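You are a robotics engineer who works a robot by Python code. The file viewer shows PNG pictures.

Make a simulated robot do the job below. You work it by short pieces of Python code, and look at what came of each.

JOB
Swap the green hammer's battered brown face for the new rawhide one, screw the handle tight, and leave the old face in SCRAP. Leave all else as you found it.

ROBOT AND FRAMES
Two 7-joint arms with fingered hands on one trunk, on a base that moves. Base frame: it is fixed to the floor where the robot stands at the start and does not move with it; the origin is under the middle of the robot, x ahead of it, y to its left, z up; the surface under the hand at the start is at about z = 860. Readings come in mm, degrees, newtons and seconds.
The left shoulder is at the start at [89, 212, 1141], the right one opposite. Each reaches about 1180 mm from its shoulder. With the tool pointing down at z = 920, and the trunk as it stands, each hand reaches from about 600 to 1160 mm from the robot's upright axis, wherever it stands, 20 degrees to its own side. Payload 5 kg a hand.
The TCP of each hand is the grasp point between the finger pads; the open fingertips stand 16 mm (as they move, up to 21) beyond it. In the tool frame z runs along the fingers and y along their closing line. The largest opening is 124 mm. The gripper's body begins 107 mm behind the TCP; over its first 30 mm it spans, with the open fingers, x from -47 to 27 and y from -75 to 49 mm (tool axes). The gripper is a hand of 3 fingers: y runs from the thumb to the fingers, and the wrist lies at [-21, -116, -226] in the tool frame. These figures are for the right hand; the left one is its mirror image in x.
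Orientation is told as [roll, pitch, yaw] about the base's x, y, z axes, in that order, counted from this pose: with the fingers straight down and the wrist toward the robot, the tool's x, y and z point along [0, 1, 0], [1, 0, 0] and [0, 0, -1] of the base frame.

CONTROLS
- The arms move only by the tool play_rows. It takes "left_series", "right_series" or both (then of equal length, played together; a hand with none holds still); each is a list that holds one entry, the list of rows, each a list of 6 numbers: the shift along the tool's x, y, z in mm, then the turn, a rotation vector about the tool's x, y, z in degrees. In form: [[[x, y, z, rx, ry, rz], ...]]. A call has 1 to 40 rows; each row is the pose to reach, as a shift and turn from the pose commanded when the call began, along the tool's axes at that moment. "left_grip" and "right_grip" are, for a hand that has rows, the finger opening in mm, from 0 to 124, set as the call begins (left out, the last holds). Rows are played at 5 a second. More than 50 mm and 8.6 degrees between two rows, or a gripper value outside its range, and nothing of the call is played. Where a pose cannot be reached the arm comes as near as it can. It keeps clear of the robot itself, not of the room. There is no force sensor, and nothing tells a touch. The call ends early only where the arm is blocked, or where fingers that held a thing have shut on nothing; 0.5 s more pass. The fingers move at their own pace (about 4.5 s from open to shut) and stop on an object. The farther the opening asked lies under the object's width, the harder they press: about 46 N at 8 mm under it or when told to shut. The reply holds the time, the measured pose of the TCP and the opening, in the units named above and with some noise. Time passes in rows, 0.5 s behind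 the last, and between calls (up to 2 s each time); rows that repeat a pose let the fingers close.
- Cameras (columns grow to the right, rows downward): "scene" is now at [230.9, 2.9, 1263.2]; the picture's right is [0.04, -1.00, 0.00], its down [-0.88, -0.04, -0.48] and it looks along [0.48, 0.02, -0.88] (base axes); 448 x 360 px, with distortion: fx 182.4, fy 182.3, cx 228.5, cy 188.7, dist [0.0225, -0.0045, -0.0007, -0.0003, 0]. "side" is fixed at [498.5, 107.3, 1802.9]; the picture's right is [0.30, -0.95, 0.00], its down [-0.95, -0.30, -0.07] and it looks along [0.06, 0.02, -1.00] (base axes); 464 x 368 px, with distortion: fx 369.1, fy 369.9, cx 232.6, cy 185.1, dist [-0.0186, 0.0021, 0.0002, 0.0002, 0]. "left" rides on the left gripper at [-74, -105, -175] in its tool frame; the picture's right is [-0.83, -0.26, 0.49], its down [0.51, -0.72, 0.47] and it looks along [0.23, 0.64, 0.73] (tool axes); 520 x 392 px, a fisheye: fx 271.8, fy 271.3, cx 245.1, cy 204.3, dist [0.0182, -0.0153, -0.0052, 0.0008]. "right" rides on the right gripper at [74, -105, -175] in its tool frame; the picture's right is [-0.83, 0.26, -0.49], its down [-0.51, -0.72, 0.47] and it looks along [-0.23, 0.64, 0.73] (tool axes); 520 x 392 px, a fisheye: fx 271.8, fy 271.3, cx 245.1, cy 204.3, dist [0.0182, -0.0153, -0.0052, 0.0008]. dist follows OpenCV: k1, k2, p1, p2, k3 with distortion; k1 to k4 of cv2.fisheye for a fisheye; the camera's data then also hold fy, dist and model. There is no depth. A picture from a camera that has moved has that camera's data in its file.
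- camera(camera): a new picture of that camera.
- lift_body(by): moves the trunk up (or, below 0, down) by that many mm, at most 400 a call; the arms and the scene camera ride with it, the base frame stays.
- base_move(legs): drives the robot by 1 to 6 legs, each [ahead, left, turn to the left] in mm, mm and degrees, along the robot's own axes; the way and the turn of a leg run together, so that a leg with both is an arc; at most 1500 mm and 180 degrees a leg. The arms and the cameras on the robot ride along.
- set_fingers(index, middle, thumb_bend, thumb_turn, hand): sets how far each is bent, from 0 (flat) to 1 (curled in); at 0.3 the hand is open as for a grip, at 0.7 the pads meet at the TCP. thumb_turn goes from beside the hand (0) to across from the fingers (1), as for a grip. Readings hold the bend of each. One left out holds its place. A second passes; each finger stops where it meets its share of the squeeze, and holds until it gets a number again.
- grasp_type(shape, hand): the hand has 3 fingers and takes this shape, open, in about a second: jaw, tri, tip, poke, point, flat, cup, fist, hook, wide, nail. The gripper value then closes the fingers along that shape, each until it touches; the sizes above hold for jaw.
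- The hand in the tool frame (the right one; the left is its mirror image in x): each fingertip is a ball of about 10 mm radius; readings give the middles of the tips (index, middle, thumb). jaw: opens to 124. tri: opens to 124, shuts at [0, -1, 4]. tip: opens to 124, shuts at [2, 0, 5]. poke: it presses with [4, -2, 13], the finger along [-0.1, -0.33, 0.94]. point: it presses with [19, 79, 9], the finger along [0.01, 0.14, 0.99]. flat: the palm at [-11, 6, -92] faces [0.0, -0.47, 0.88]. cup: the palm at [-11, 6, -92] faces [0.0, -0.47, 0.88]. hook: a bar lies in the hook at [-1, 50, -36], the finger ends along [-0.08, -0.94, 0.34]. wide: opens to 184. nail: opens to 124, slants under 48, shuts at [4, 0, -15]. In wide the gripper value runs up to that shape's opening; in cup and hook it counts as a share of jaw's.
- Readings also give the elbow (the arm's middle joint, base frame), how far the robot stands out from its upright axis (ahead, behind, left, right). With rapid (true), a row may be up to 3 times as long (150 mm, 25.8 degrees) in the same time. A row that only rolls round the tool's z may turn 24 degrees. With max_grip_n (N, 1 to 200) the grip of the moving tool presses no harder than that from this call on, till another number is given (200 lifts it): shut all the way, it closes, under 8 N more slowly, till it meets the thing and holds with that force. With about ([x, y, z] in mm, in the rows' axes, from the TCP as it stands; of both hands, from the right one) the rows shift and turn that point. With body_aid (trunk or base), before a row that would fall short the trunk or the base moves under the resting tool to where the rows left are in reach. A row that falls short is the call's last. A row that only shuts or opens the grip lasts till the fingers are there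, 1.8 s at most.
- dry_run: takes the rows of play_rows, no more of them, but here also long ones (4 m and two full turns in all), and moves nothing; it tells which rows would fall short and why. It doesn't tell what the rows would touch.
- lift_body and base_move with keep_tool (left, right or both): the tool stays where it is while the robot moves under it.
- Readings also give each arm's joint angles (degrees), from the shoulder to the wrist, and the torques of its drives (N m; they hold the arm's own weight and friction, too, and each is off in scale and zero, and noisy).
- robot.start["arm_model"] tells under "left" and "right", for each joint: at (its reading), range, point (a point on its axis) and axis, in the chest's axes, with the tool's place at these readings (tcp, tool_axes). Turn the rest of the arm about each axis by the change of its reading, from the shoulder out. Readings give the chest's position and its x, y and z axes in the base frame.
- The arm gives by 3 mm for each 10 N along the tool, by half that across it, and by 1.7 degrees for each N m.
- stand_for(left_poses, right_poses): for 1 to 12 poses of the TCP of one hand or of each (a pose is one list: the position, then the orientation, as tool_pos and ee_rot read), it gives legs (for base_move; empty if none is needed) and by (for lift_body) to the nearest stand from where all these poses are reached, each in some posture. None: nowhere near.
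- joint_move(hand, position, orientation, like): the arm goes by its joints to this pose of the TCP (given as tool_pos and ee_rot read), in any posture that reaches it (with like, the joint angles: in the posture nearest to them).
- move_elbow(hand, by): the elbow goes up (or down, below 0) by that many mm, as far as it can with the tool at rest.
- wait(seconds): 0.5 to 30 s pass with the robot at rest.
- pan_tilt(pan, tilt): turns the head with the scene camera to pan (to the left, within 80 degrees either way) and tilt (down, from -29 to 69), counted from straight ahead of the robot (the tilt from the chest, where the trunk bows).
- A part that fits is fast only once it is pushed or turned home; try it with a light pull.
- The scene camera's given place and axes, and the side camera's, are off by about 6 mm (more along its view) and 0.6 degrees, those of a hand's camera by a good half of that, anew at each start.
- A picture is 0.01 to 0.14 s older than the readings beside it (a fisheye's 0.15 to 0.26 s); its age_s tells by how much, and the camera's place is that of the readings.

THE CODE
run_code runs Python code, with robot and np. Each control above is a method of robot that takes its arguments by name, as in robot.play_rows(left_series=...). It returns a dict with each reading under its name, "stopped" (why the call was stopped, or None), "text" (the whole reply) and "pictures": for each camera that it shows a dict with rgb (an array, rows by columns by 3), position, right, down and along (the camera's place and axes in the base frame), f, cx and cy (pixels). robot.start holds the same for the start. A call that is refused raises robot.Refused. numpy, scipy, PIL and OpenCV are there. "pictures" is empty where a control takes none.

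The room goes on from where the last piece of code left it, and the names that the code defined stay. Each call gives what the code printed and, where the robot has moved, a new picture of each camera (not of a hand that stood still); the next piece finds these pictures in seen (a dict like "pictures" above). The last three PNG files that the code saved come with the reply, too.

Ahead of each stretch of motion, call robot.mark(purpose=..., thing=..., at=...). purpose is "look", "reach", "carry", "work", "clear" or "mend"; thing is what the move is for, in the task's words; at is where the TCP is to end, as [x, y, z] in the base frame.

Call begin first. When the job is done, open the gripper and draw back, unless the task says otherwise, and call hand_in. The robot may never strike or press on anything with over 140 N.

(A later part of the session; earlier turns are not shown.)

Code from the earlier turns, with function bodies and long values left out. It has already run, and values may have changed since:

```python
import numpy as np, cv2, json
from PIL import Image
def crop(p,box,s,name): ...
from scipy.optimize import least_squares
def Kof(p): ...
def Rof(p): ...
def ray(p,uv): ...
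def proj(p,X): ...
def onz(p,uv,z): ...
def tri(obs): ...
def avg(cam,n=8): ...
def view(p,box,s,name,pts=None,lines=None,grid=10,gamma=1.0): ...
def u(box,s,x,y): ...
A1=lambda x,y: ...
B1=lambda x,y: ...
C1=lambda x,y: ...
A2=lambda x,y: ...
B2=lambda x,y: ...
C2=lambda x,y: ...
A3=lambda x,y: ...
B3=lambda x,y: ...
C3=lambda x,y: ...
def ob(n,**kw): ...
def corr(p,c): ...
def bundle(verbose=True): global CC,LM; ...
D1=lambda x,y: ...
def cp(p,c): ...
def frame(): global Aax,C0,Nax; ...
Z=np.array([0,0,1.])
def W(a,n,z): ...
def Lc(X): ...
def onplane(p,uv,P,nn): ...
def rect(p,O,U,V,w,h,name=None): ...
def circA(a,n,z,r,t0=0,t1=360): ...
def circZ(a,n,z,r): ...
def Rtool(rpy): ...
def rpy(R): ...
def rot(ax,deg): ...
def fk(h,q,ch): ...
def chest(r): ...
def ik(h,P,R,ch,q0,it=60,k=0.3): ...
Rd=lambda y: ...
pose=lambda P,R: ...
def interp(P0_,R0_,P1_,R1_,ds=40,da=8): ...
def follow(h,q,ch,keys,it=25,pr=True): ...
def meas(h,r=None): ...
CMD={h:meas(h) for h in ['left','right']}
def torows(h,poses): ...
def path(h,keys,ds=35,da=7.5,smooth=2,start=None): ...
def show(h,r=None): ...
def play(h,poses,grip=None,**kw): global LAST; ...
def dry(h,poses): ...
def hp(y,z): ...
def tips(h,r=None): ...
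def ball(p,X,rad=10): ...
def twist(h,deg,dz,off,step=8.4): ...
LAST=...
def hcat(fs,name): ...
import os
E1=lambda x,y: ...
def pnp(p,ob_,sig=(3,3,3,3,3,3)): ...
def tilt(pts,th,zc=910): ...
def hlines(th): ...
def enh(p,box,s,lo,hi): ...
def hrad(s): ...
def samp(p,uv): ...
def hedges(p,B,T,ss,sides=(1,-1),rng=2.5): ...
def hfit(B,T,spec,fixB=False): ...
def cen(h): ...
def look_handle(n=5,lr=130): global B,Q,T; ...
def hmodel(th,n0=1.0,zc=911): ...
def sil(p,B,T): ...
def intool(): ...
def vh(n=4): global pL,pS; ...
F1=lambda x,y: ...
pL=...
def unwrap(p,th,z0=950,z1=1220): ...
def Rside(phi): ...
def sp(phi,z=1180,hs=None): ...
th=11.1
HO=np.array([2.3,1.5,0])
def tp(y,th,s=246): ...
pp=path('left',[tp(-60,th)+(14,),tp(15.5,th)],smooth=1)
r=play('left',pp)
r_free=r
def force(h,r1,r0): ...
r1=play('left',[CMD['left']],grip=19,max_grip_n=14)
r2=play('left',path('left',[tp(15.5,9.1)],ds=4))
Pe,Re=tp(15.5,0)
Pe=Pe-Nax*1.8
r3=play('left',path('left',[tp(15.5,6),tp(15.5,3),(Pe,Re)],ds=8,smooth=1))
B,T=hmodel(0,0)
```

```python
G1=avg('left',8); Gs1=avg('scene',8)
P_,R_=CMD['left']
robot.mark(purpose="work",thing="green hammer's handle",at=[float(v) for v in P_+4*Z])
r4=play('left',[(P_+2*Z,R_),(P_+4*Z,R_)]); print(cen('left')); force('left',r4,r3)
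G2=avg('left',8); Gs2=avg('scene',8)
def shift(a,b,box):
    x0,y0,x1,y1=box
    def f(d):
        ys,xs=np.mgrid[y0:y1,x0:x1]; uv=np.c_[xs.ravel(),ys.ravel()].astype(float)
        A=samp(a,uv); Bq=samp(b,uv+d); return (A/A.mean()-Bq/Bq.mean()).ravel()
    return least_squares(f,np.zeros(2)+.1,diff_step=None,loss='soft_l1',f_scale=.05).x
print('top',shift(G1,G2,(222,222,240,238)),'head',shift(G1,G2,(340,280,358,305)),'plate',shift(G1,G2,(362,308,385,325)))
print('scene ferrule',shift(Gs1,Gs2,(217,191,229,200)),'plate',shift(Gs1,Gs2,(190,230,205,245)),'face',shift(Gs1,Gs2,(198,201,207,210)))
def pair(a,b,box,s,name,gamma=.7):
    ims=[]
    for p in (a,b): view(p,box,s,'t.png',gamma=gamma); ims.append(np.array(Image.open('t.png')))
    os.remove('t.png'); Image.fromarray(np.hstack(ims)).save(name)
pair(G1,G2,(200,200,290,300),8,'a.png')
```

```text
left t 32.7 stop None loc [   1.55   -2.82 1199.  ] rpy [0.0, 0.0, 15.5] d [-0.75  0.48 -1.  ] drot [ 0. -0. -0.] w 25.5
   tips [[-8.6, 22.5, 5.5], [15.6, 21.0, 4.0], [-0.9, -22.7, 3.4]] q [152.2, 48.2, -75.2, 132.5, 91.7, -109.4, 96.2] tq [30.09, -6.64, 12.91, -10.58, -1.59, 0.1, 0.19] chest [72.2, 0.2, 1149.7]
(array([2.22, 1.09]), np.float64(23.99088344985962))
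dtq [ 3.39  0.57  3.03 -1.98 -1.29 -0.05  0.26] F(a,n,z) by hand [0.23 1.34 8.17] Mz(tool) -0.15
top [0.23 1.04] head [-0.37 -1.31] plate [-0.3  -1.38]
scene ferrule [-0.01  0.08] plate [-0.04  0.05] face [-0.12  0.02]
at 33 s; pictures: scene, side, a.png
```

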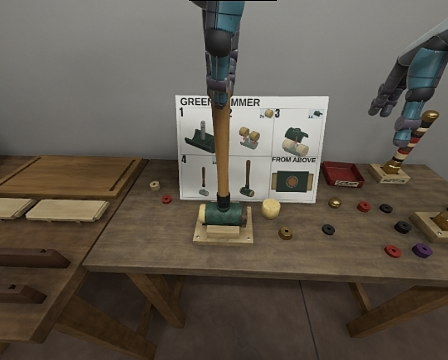

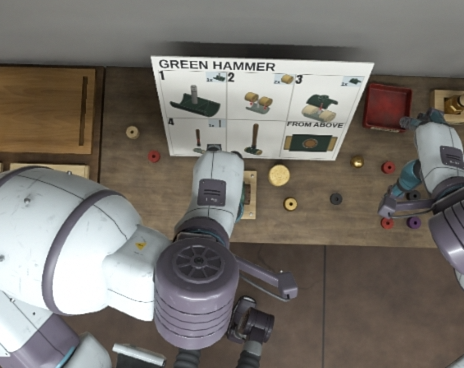

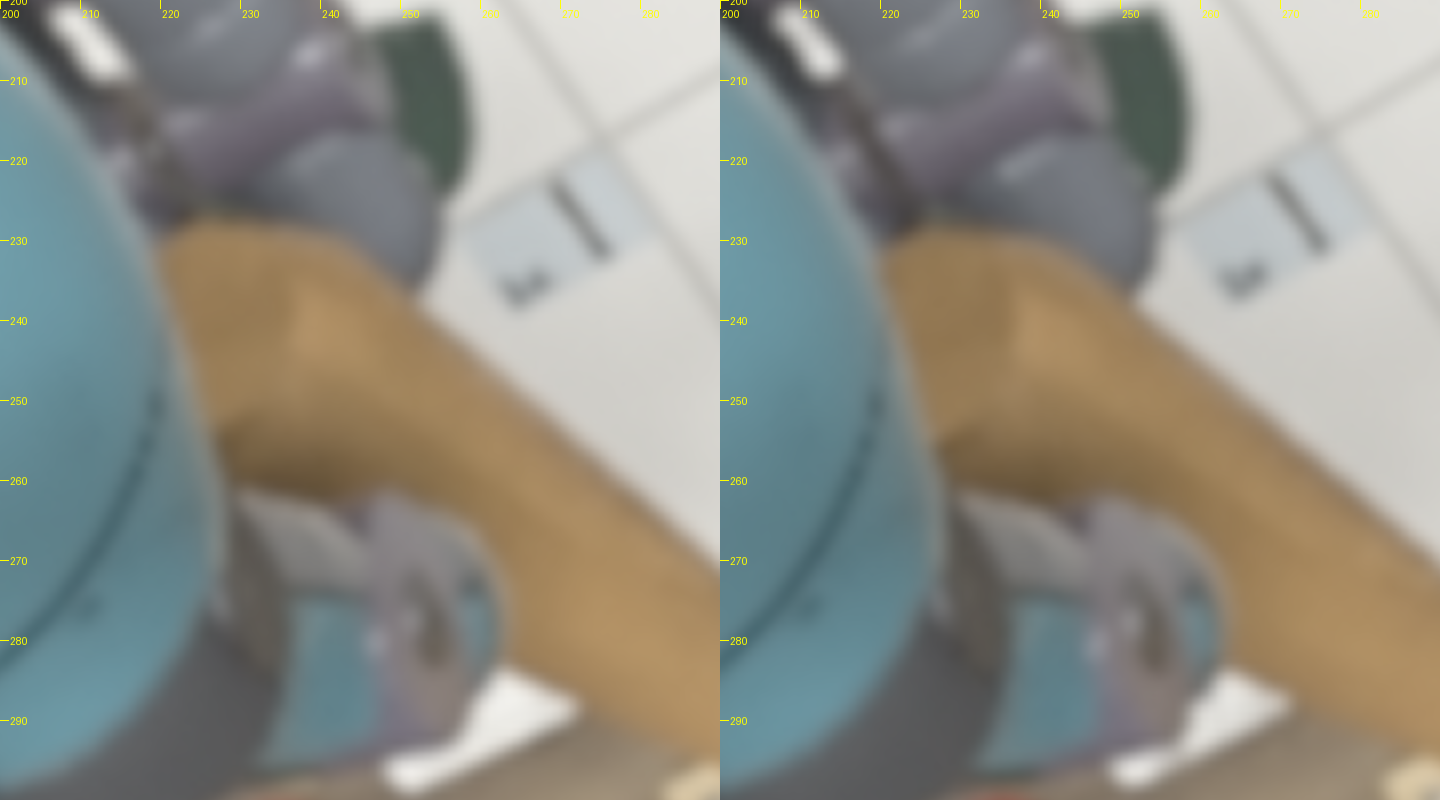

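```python
pp=twist('left',22.5,-0.5,[2.3,1.6,0],step=6)
robot.mark(purpose="work",thing="green hammer's handle",at=[float(v) for v in pp[-1][0]])
r5=play('left',pp); print(cen('left')); force('left',r5,r4)
G3=avg('left',8); Gs3=avg('scene',8)
print('top',shift(G2,G3,(222,222,240,238)))
pair(G2,G3,(200,200,340,320),5,'a.png')
pair(Gs2,Gs3,(195,100,250,230),10,'b.png')
Image.fromarray(np.hstack([unwrap(cp(Gs2,'scene'),0),unwrap(cp(Gs3,'scene'),0)])).save('c.png')
```

```text
left t 34.2 stop None loc [   2.35   -3.67 1199.  ] rpy [0.1, 0.1, 38.0] d [-0.38 -1.37 -0.5 ] drot [ 0.02  0.14 -0.  ] w 24.7
   tips [[-8.3, 22.0, 5.2], [14.6, 21.4, 3.9], [-0.9, -22.7, 3.4]] q [159.9, 42.7, -85.3, 129.5, 97.6, -115.7, 118.8] tq [30.19, -6.48, 12.63, -10.76, -1.18, -0.71, 0.15] chest [72.5, 0.5, 1150.9]
(array([2.6 , 0.84]), np.float64(23.801791258128134))
dtq [ 0.1   0.16 -0.28 -0.18  0.41 -0.81 -0.04] F(a,n,z) by hand [-2.98 -1.39  0.4 ] Mz(tool) -0.13
top [0.22 0.39]
at 34 s; pictures: scene, left, side, a.png, b.png, c.png
```

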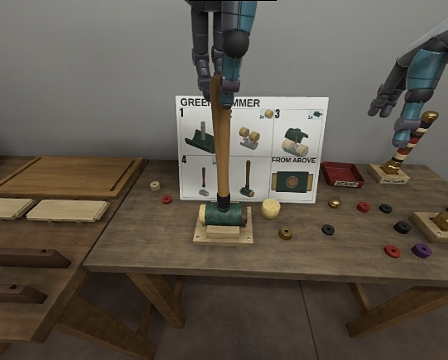

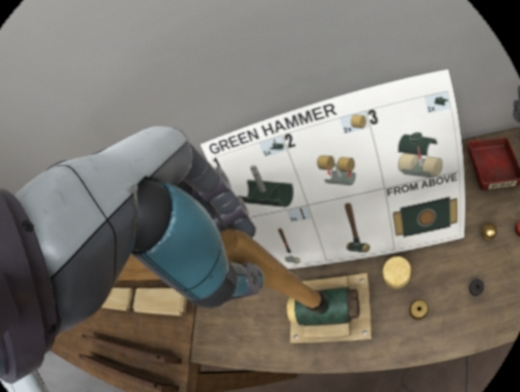

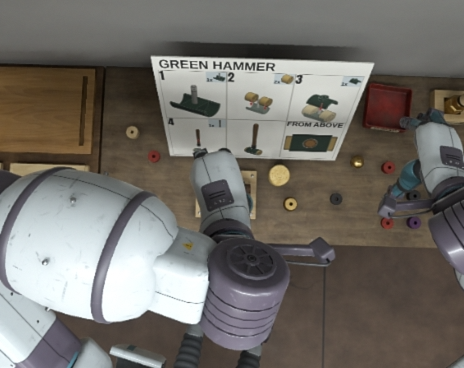

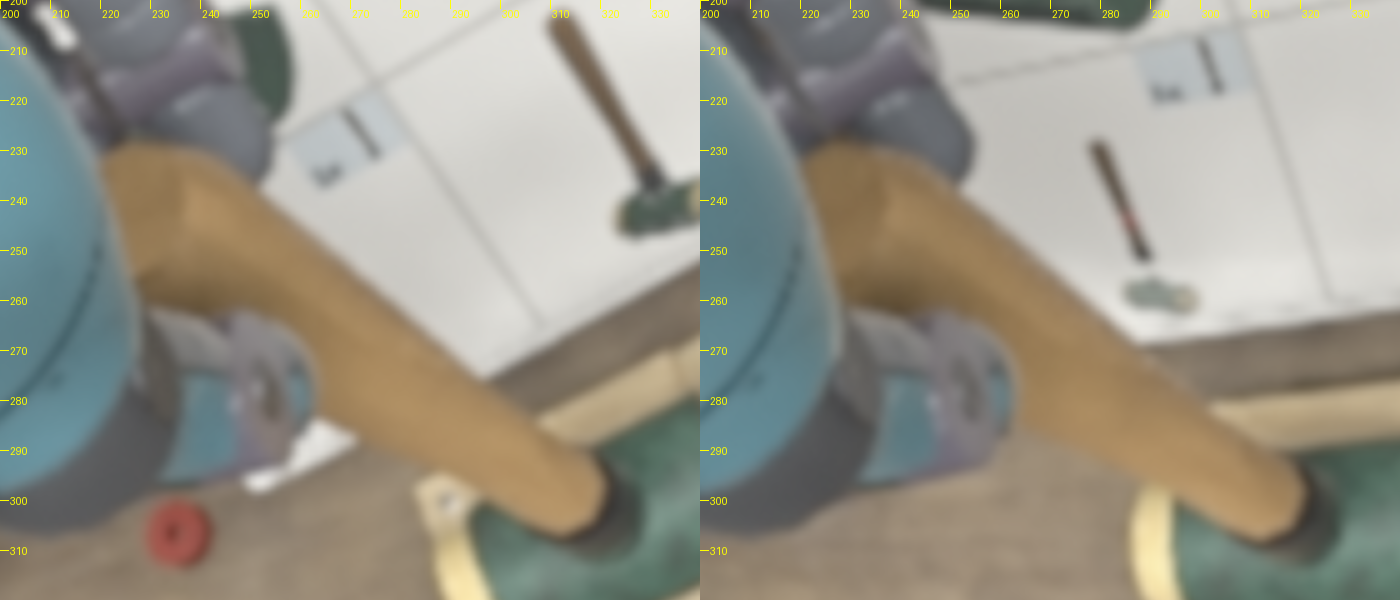

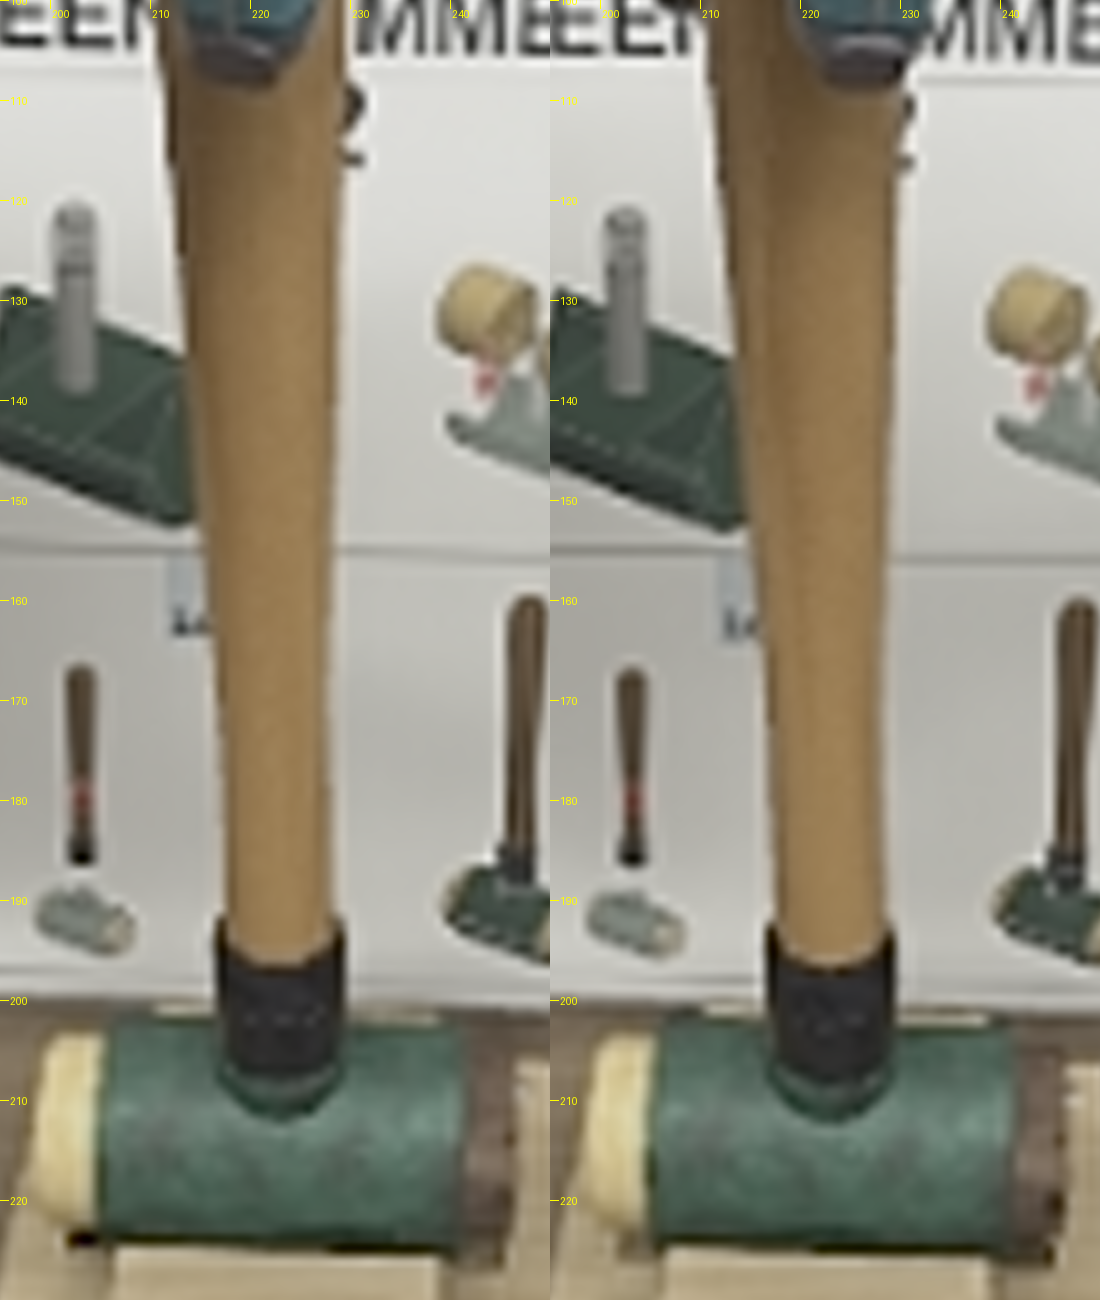

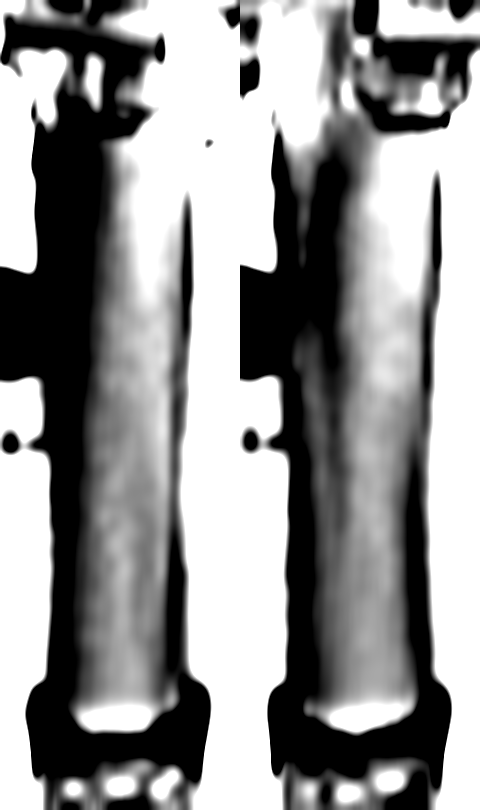

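```python
OFF=[2.3,1.6,0]
def rewind(deg,dz=0,grip=42,purpose="reach"):
    pp=twist('left',deg,dz,OFF)
    robot.mark(purpose=purpose,thing="green hammer's handle",at=[float(v) for v in pp[-1][0]])
    return play('left',[CMD['left']]*2+pp,grip=grip)
r=rewind(-180,-2.0)
pS=cp(avg('scene',8),'scene'); B,T=hmodel(-0.4,0)
view(pS,(170,55,275,245),7,'a.png',lines=sil(pS,B,T)+[circZ(0,0,985,15),circZ(0,0,950,15)],gamma=.7)
print('ferrule',shift(Gs3,pS,(217,191,229,200)),'plate',shift(Gs3,pS,(190,230,205,245)))
```

```text
left t 40.7 stop None loc [  -2.62    0.1  1198.5 ] rpy [0.2, -0.1, -142.1] d [0.12 1.2  1.  ] drot [-0.22 -0.04 -0.1 ] w 42.5
   tips [[-9.5, 32.0, 5.1], [15.5, 29.6, 4.3], [0.3, -32.5, 3.2]] q [129.0, 43.9, -60.6, 106.1, 141.8, -105.5, -60.0] tq [37.46, -1.97, 13.73, -4.24, 1.26, 0.5, 0.14] chest [72.2, 0.3, 1150.8]
ferrule [-0.06 -0.04] plate [-0.1  -0.07]
at 41 s; pictures: scene, left, side, a.png
```

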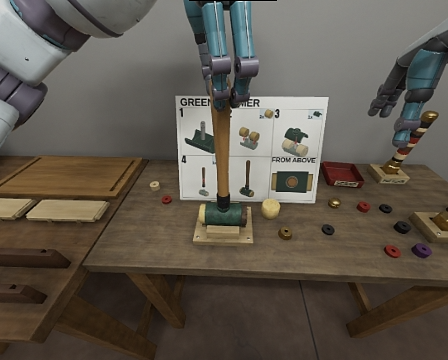

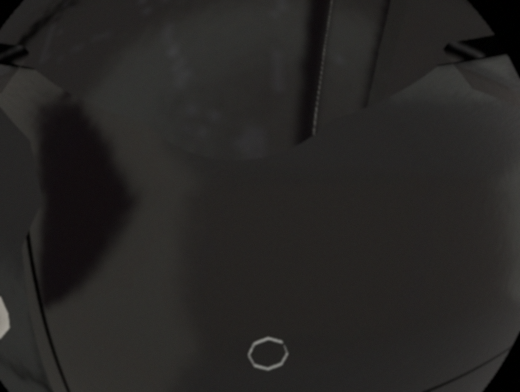

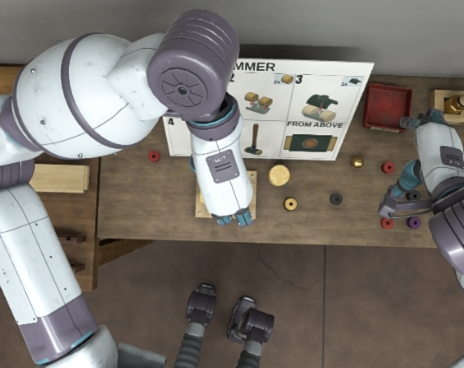

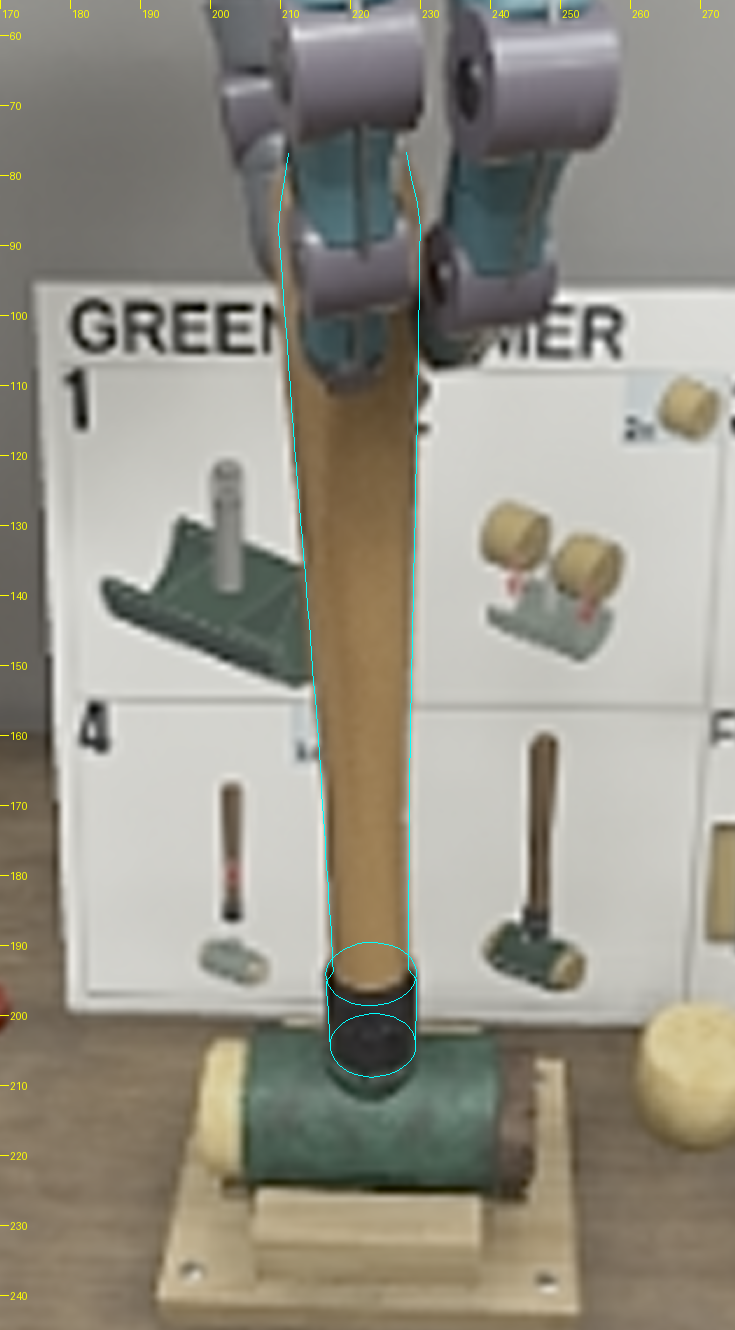

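```python
def turn(deg,dz,step=8.4):
    pp=twist('left',deg,dz,OFF,step=step)
    robot.mark(purpose="work",thing="green hammer's handle",at=[float(v) for v in pp[-1][0]])
    r=play('left',pp); print(cen('left')); return r
def chk():
    global G4,Gs4
    G4=avg('left',6); Gs4=avg('scene',6)
    print('top',shift(G3,G4,(222,222,240,238)))
    print('ferrule',shift(Gs3,Gs4,(217,191,229,200)),'boss',shift(Gs3,Gs4,(216,209,230,215)),'plate',shift(Gs3,Gs4,(190,230,205,245)))
    pair(G3,G4,(200,200,340,320),5,'a.png'); pair(Gs3,Gs4,(190,170,255,245),10,'b.png')
r=play('left',[CMD['left']],grip=19,max_grip_n=14); print(cen('left'))
r=turn(50,0.5); chk()
```

```text
left t 41.9 stop None loc [  -2.62    0.1  1198.3 ] rpy [0.1, 0.0, -142.0] d [0.12 1.2  0.8 ] drot [-0.08 -0.06 -0.  ] w 27.1
   tips [[-8.9, 21.1, 3.7], [15.8, 20.9, 4.1], [-0.3, -22.3, 2.9]] q [129.0, 43.9, -60.6, 106.1, 141.7, -105.4, -59.9] tq [37.01, -1.39, 13.5, -4.07, 1.17, 0.5, 0.17] chest [72.2, 0.3, 1150.8]
(array([3.29, 0.96]), np.float64(23.538048330287584))
left t 43.6 stop None loc [  -1.58   -4.76 1198.8 ] rpy [-0.1, 0.1, -92.1] d [ 0.64 -1.35  0.8 ] drot [ 0.1  0.1 -0.1] w 25.0
   tips [[-8.6, 21.0, 4.9], [15.8, 20.9, 4.1], [0.7, -21.2, 3.0]] q [134.3, 56.2, -64.2, 117.1, 127.7, -82.9, -21.4] tq [30.33, -3.47, 13.48, -5.56, 0.69, 1.02, 0.09] chest [72.6, 0.2, 1149.9]
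(array([3.52, 1.55]), np.float64(22.920535552576514))
top [ 2.09 -0.6 ]
ferrule [ 0.01 -0.24] boss [ 0.07 -0.26] plate [ 0.03 -0.27]
at 44 s; pictures: scene, left, side, a.png, b.png
```

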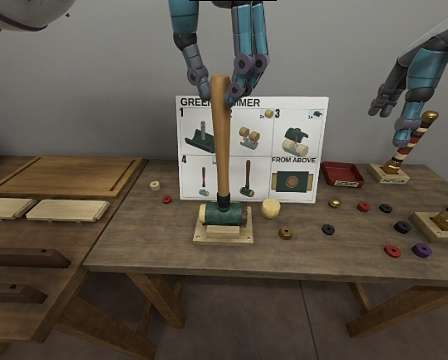

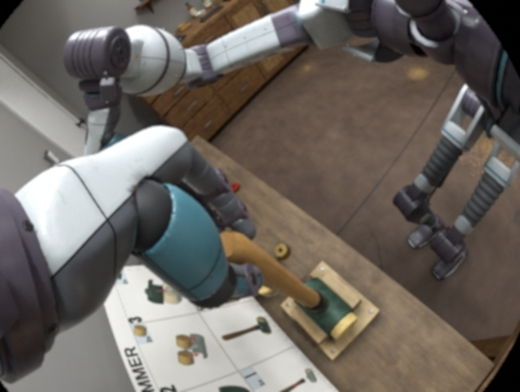

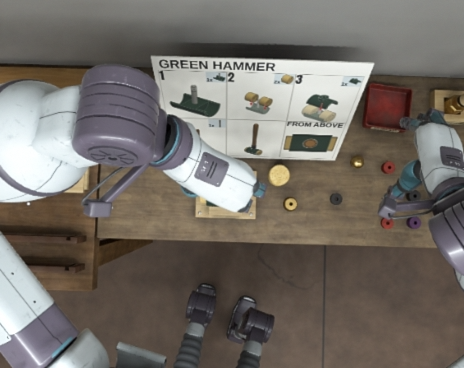

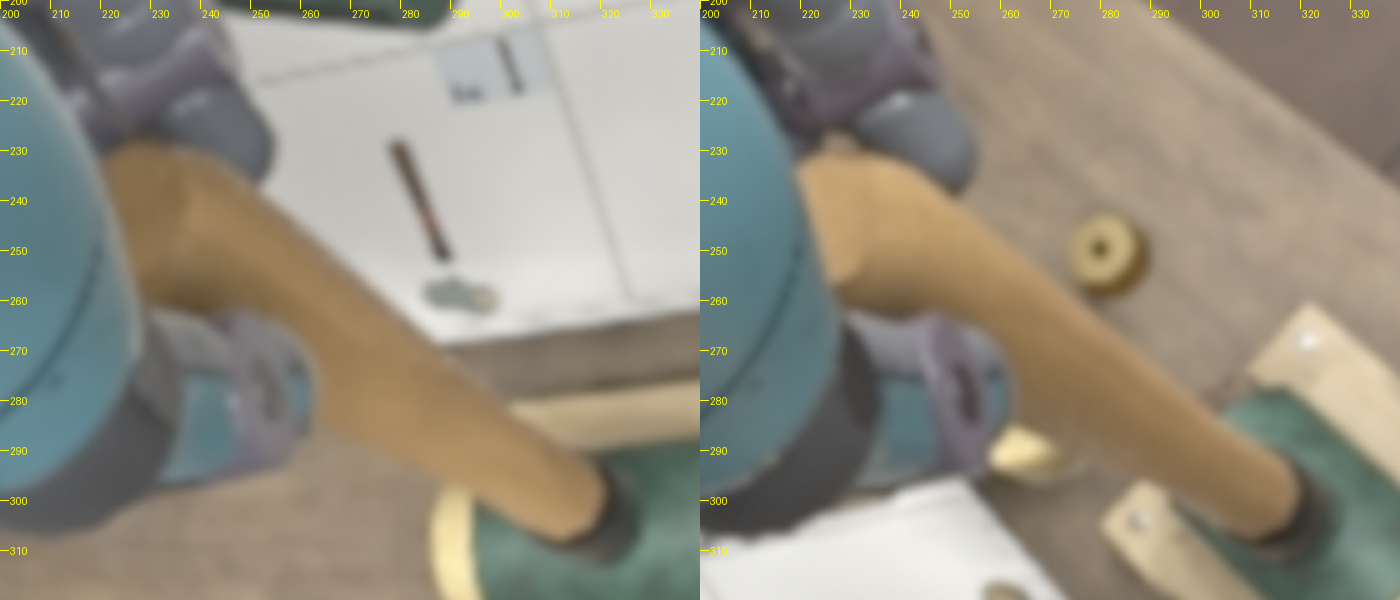

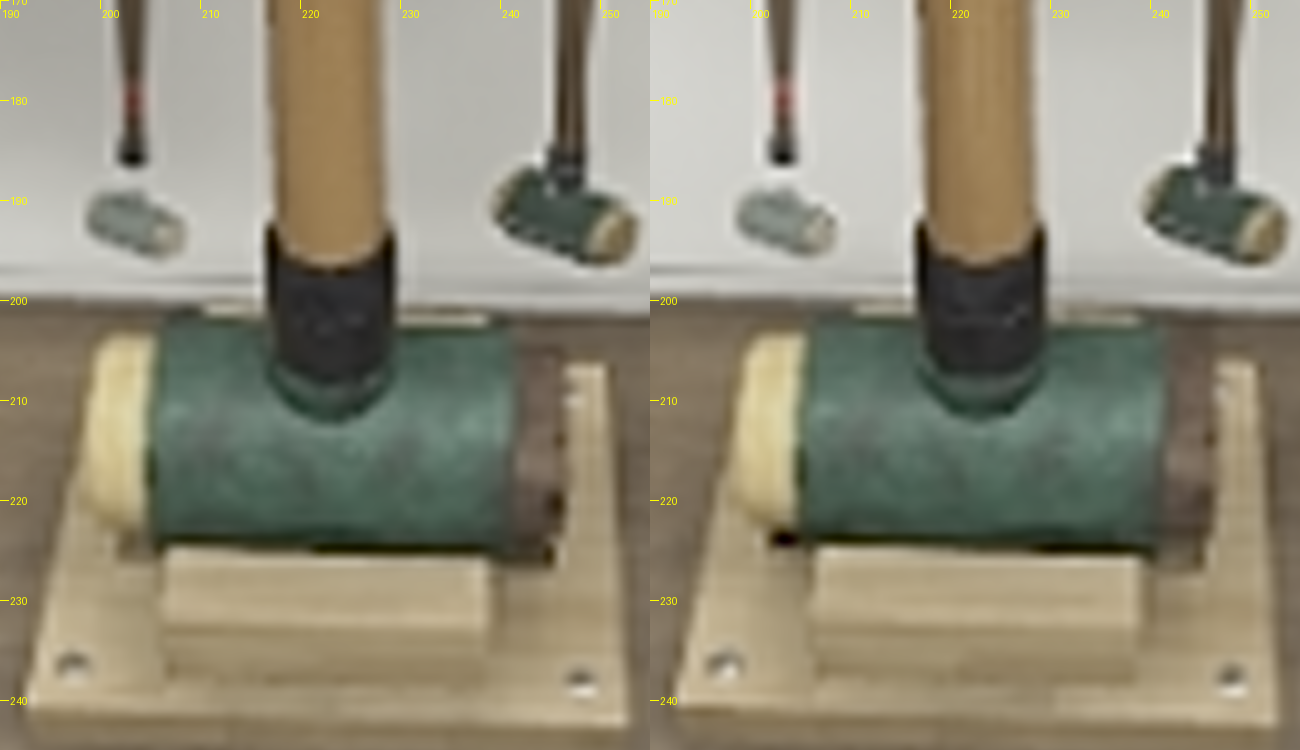

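```python
def turn(deg,dz,step=8.4,da=0,dn=0):
    pp=twist('left',deg,dz,OFF,step=step)
    pp=[(p+(da*Aax+dn*Nax)*min(1,(i+1)/2),R) for i,(p,R) in enumerate(pp)]
    robot.mark(purpose="work",thing="green hammer's handle",at=[float(v) for v in pp[-1][0]])
    r=play('left',pp); print(cen('left')); return r
def hx(p):
    # sideways place of the handle in the hand from its free edge in the hand camera
    p=cp(p,'left'); P,R=meas('left')
    Rc=Rof(p); 
    o=[]
    B_=P+R@[2.3,1.6,248]; T_=P+R@[2.3,1.6,-23]
    for pp_,d,s,sd in hedges(p,B_,T_,np.arange(200,262,5),(-1,),rng=6):
        ax=-R[:,2]; e=np.cross(ax,d); e/=np.linalg.norm(e); o.append(2.3+((p['position']-B_)@e-sd*hrad(s))/(R[:,0]@e))
    print('handle x in tool',np.round(np.median(o),1),np.round(o,1))
    return np.median(o)
hx(G4)
r=turn(40,0.4,dn=2.2,da=0.3); chk(); hx(G4)
```

```text
handle x in tool 4.9 [-3.5  5.   5.   4.9  5.   4.9  5.3  4.9  4.9  4.9  5.   4.8]
left t 45.3 stop None loc [  -0.2    -3.17 1199.7 ] rpy [0.2, -0.1, -52.2] d [ 0.09 -0.93  1.3 ] drot [ 0.04 -0.22 -0.2 ] w 23.5
   tips [[-8.7, 20.4, 5.2], [16.1, 21.2, 5.6], [0.1, -22.5, 3.1]] q [143.5, 60.8, -70.1, 127.0, 108.5, -77.7, 21.0] tq [26.58, -6.3, 12.11, -7.77, 0.04, 0.74, 0.09] chest [73.3, -0.7, 1150.2]
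(array([4.35, 0.72]), np.float64(23.60911681417229))
top [6.45 2.48]
ferrule [-0.06 -0.71] boss [-0.17 -0.45] plate [-0.18 -0.38]
handle x in tool 4.9 [ 5.1  5.2  4.9  4.9  4.8  5.   0.6  1.9 -2.5  4.4  4.6  4.9  5.1]
at 45 s; pictures: scene, left, side, a.png, b.png
```

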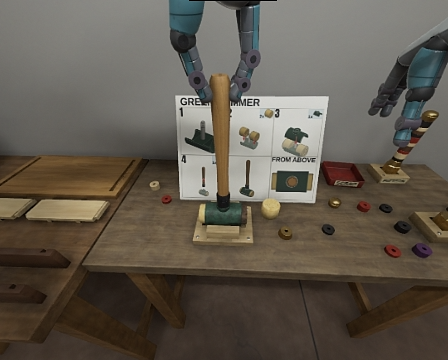

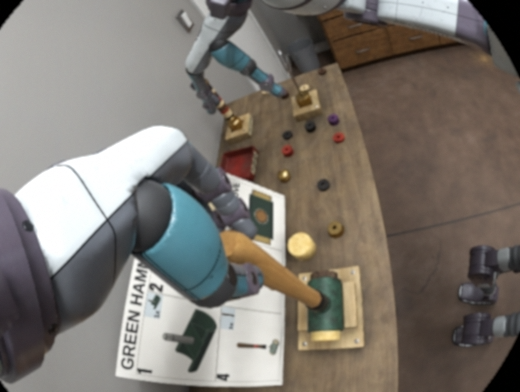

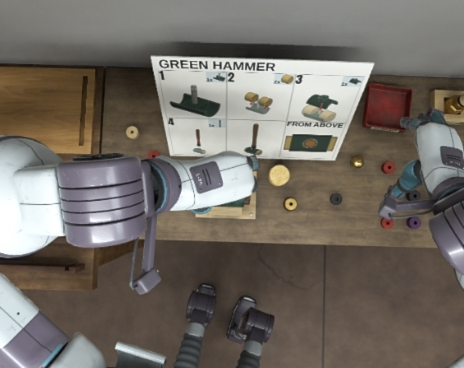

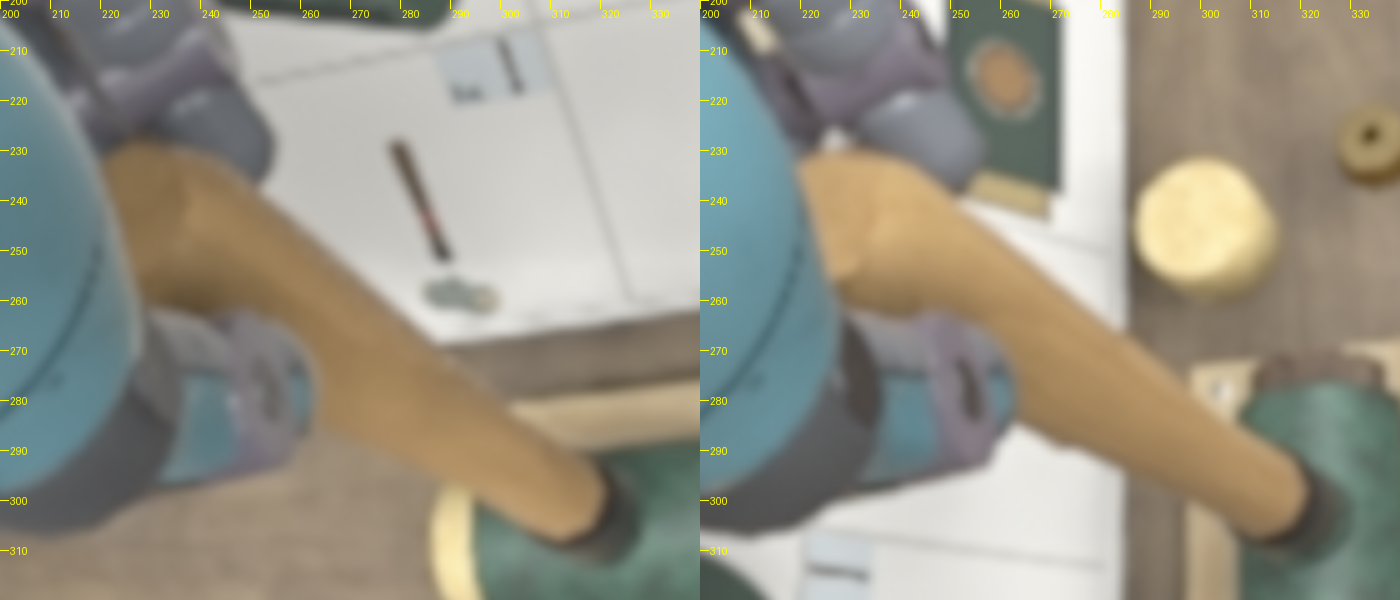

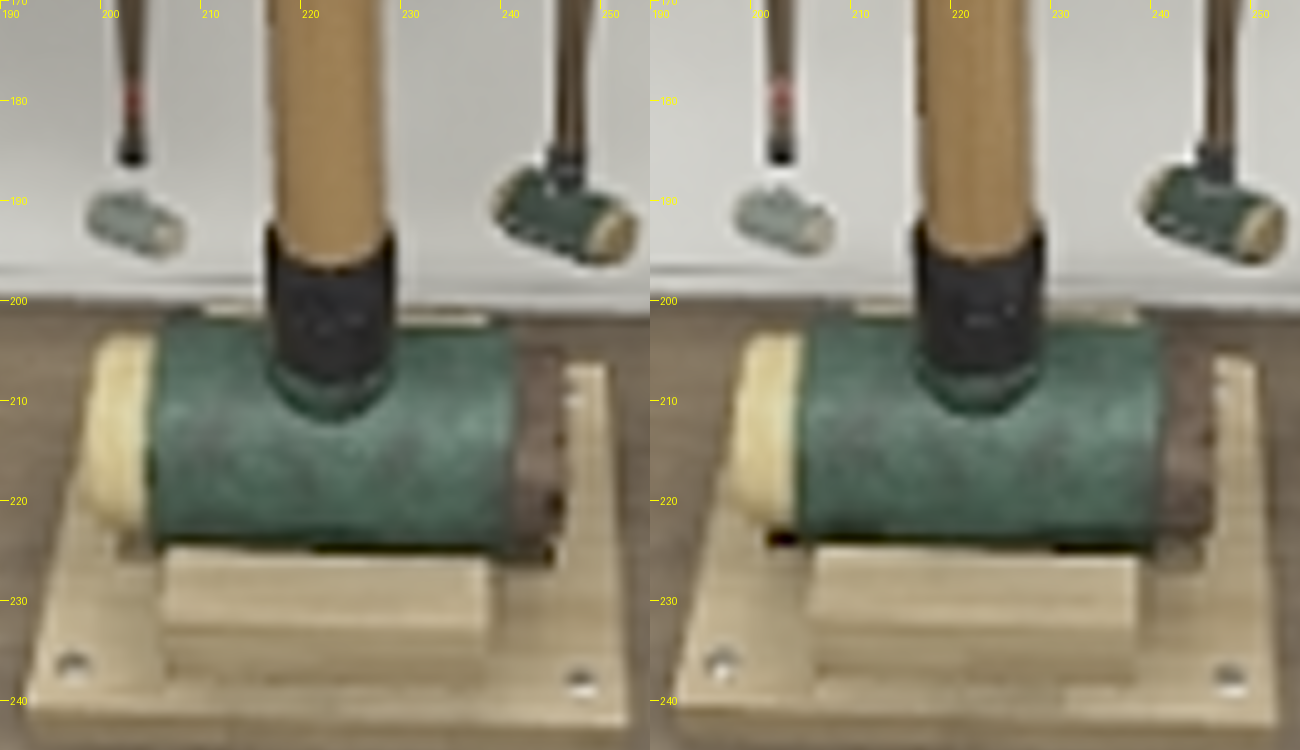

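```python
OFF=[4.2,1.5,0]
r=turn(90,1.5,dn=-0.7); chk(); hx(G4); force('left',r,r5)
```

```text
left t 48.2 stop None loc [   3.79    2.99 1199.1 ] rpy [0.0, 0.0, 38.1] d [-0.15  1.25 -0.8 ] drot [ 0.  -0.   0.1] w 24.3
   tips [[-7.3, 20.6, 4.9], [15.4, 20.0, 3.3], [0.1, -22.5, 3.1]] q [160.4, 42.7, -86.1, 128.8, 97.2, -115.2, 118.1] tq [30.83, -6.15, 12.52, -10.3, -1.26, -0.5, 0.13] chest [72.5, -0.2, 1150.5]
(array([3.52, 0.27]), np.float64(23.028041568034528))
top [0.29 1.37]
ferrule [-0.04 -0.87] boss [ 0.07 -0.37] plate [-0.   -0.19]
handle x in tool 6.0 [7.  6.9 6.5 6.4 6.1 6.  6.  5.9 5.7 6.  5.2 5.1 5. ]
dtq [ 0.64  0.33 -0.11  0.46 -0.08  0.21 -0.02] F(a,n,z) by hand [ 0.62  0.25 -0.09] Mz(tool) 0.07
at 48 s; pictures: scene, left, side, a.png, b.png
```

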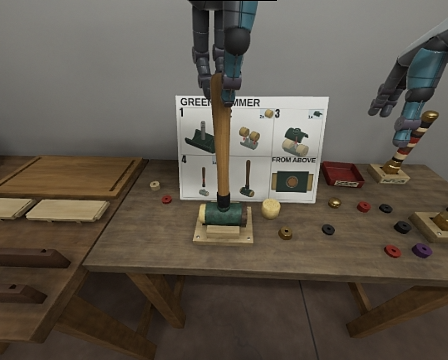

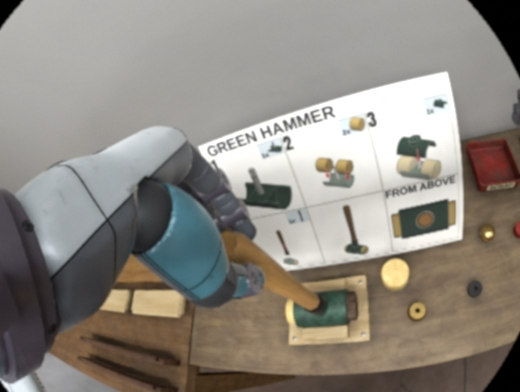

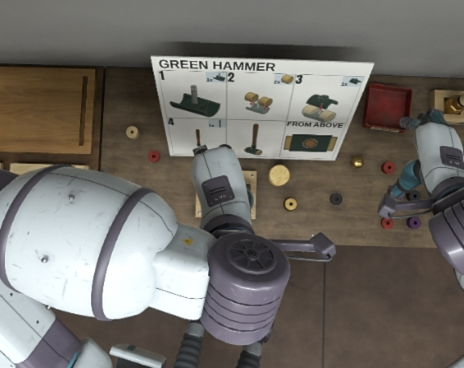

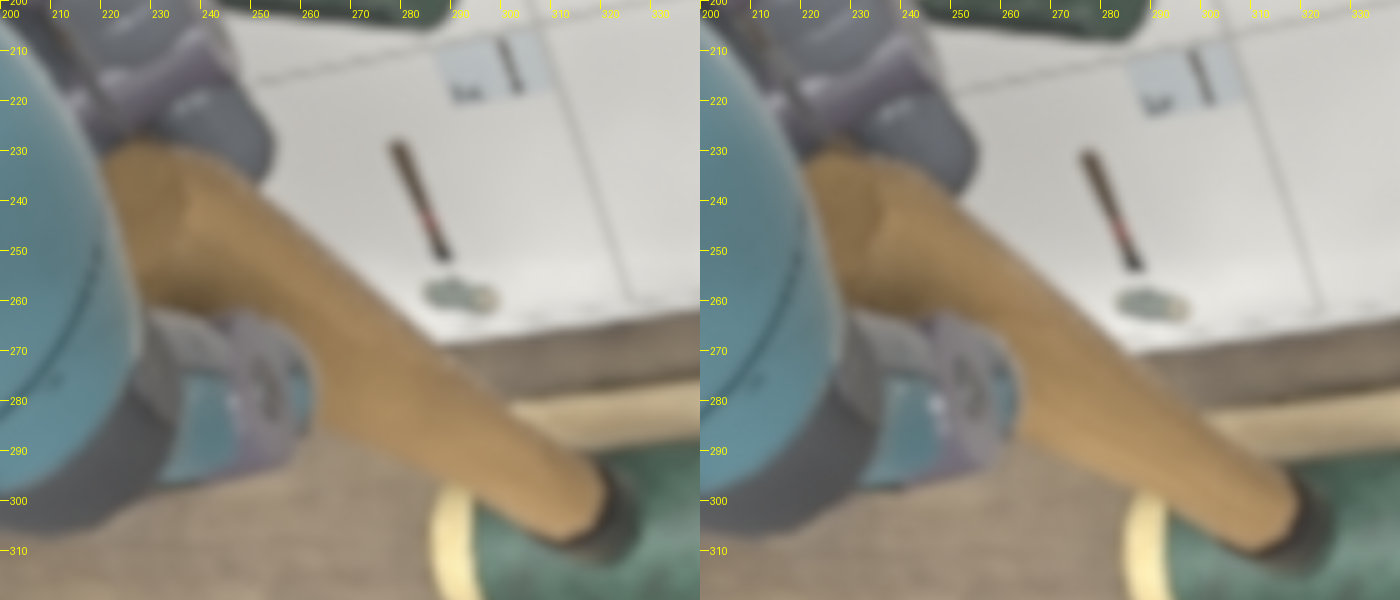

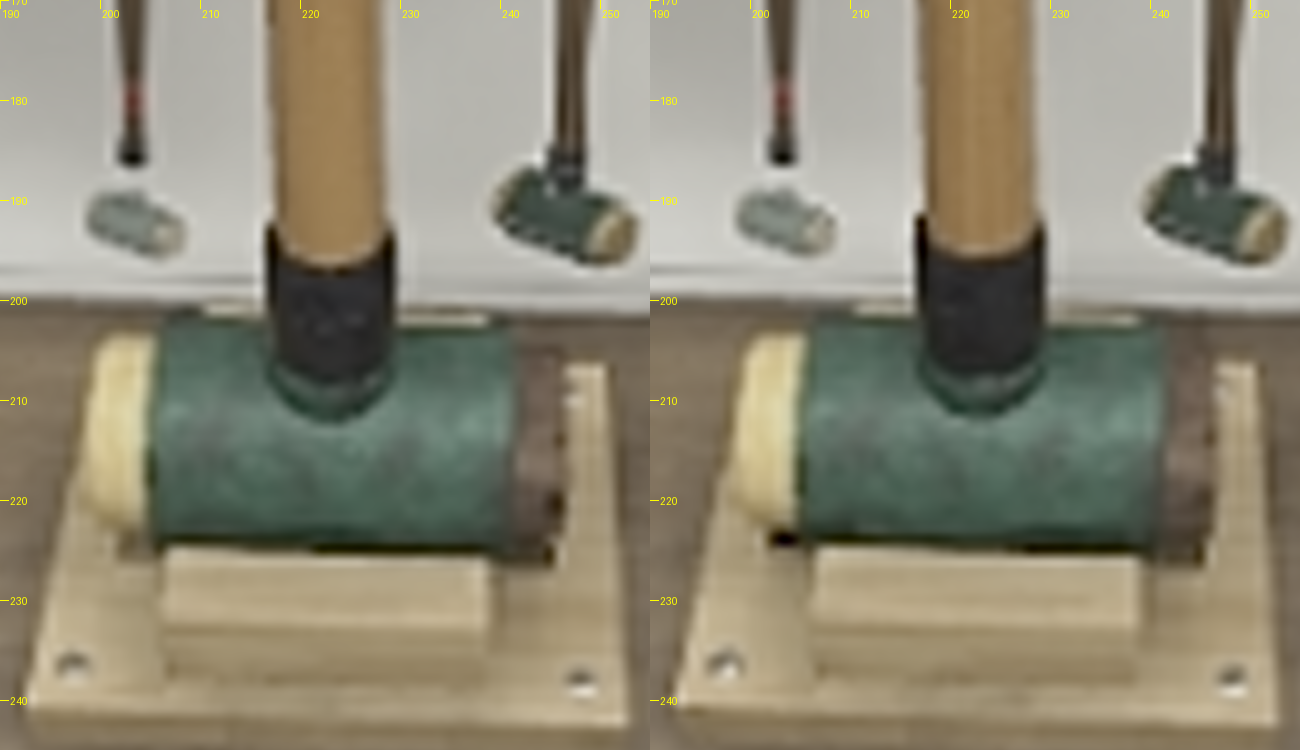

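```python
def pull(d=3,da=0,dn=0):
    r0=LAST; a=avg('scene',8); l0=avg('left',6); P_,R_=CMD['left']; v=d*Z+da*Aax+dn*Nax
    robot.mark(purpose="work",thing="green hammer's handle",at=[float(x) for x in P_+v])
    r=play('left',[(P_+v/2,R_),(P_+v,R_)]); force('left',r,r0); b=avg('scene',8); l1=avg('left',6)
    print('ferrule',shift(a,b,(217,190,229,200)),'boss',shift(a,b,(216,209,230,215)),'face',shift(a,b,(198,201,207,210)),'plate',shift(a,b,(190,230,205,245)),'thumb',shift(a,b,(218,100,230,112)))
    print('top',shift(l0,l1,(222,222,240,238)))
    pair(a,b,(190,170,255,245),10,'b.png'); pair(l0,l1,(200,200,340,320),5,'a.png')
pull(3,dn=-2)
```

```text
left t 49.0 stop None loc [   4.29   -0.06 1199.9 ] rpy [0.2, 0.0, 38.0] d [ 0.36  0.21 -3.  ] drot [ 0.16  0.12 -0.  ] w 23.8
   tips [[-7.3, 20.6, 4.9], [16.3, 21.5, 5.5], [0.1, -22.5, 3.1]] q [160.5, 42.7, -86.0, 129.0, 97.5, -115.3, 118.2] tq [32.3, -6.35, 13.84, -11.61, -1.62, -0.94, 0.23] chest [72.8, -0.0, 1150.5]
dtq [ 1.47 -0.2   1.32 -1.31 -0.36 -0.44  0.1 ] F(a,n,z) by hand [-0.79 -0.18  4.15] Mz(tool) -0.10
ferrule [-0.02  0.18] boss [-0.16  0.14] face [-0.16 -0.03] plate [-0.11  0.08] thumb [-0.57  0.07]
top [-0.    0.13]
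at 49 s; pictures: scene, side, b.png, a.png
```

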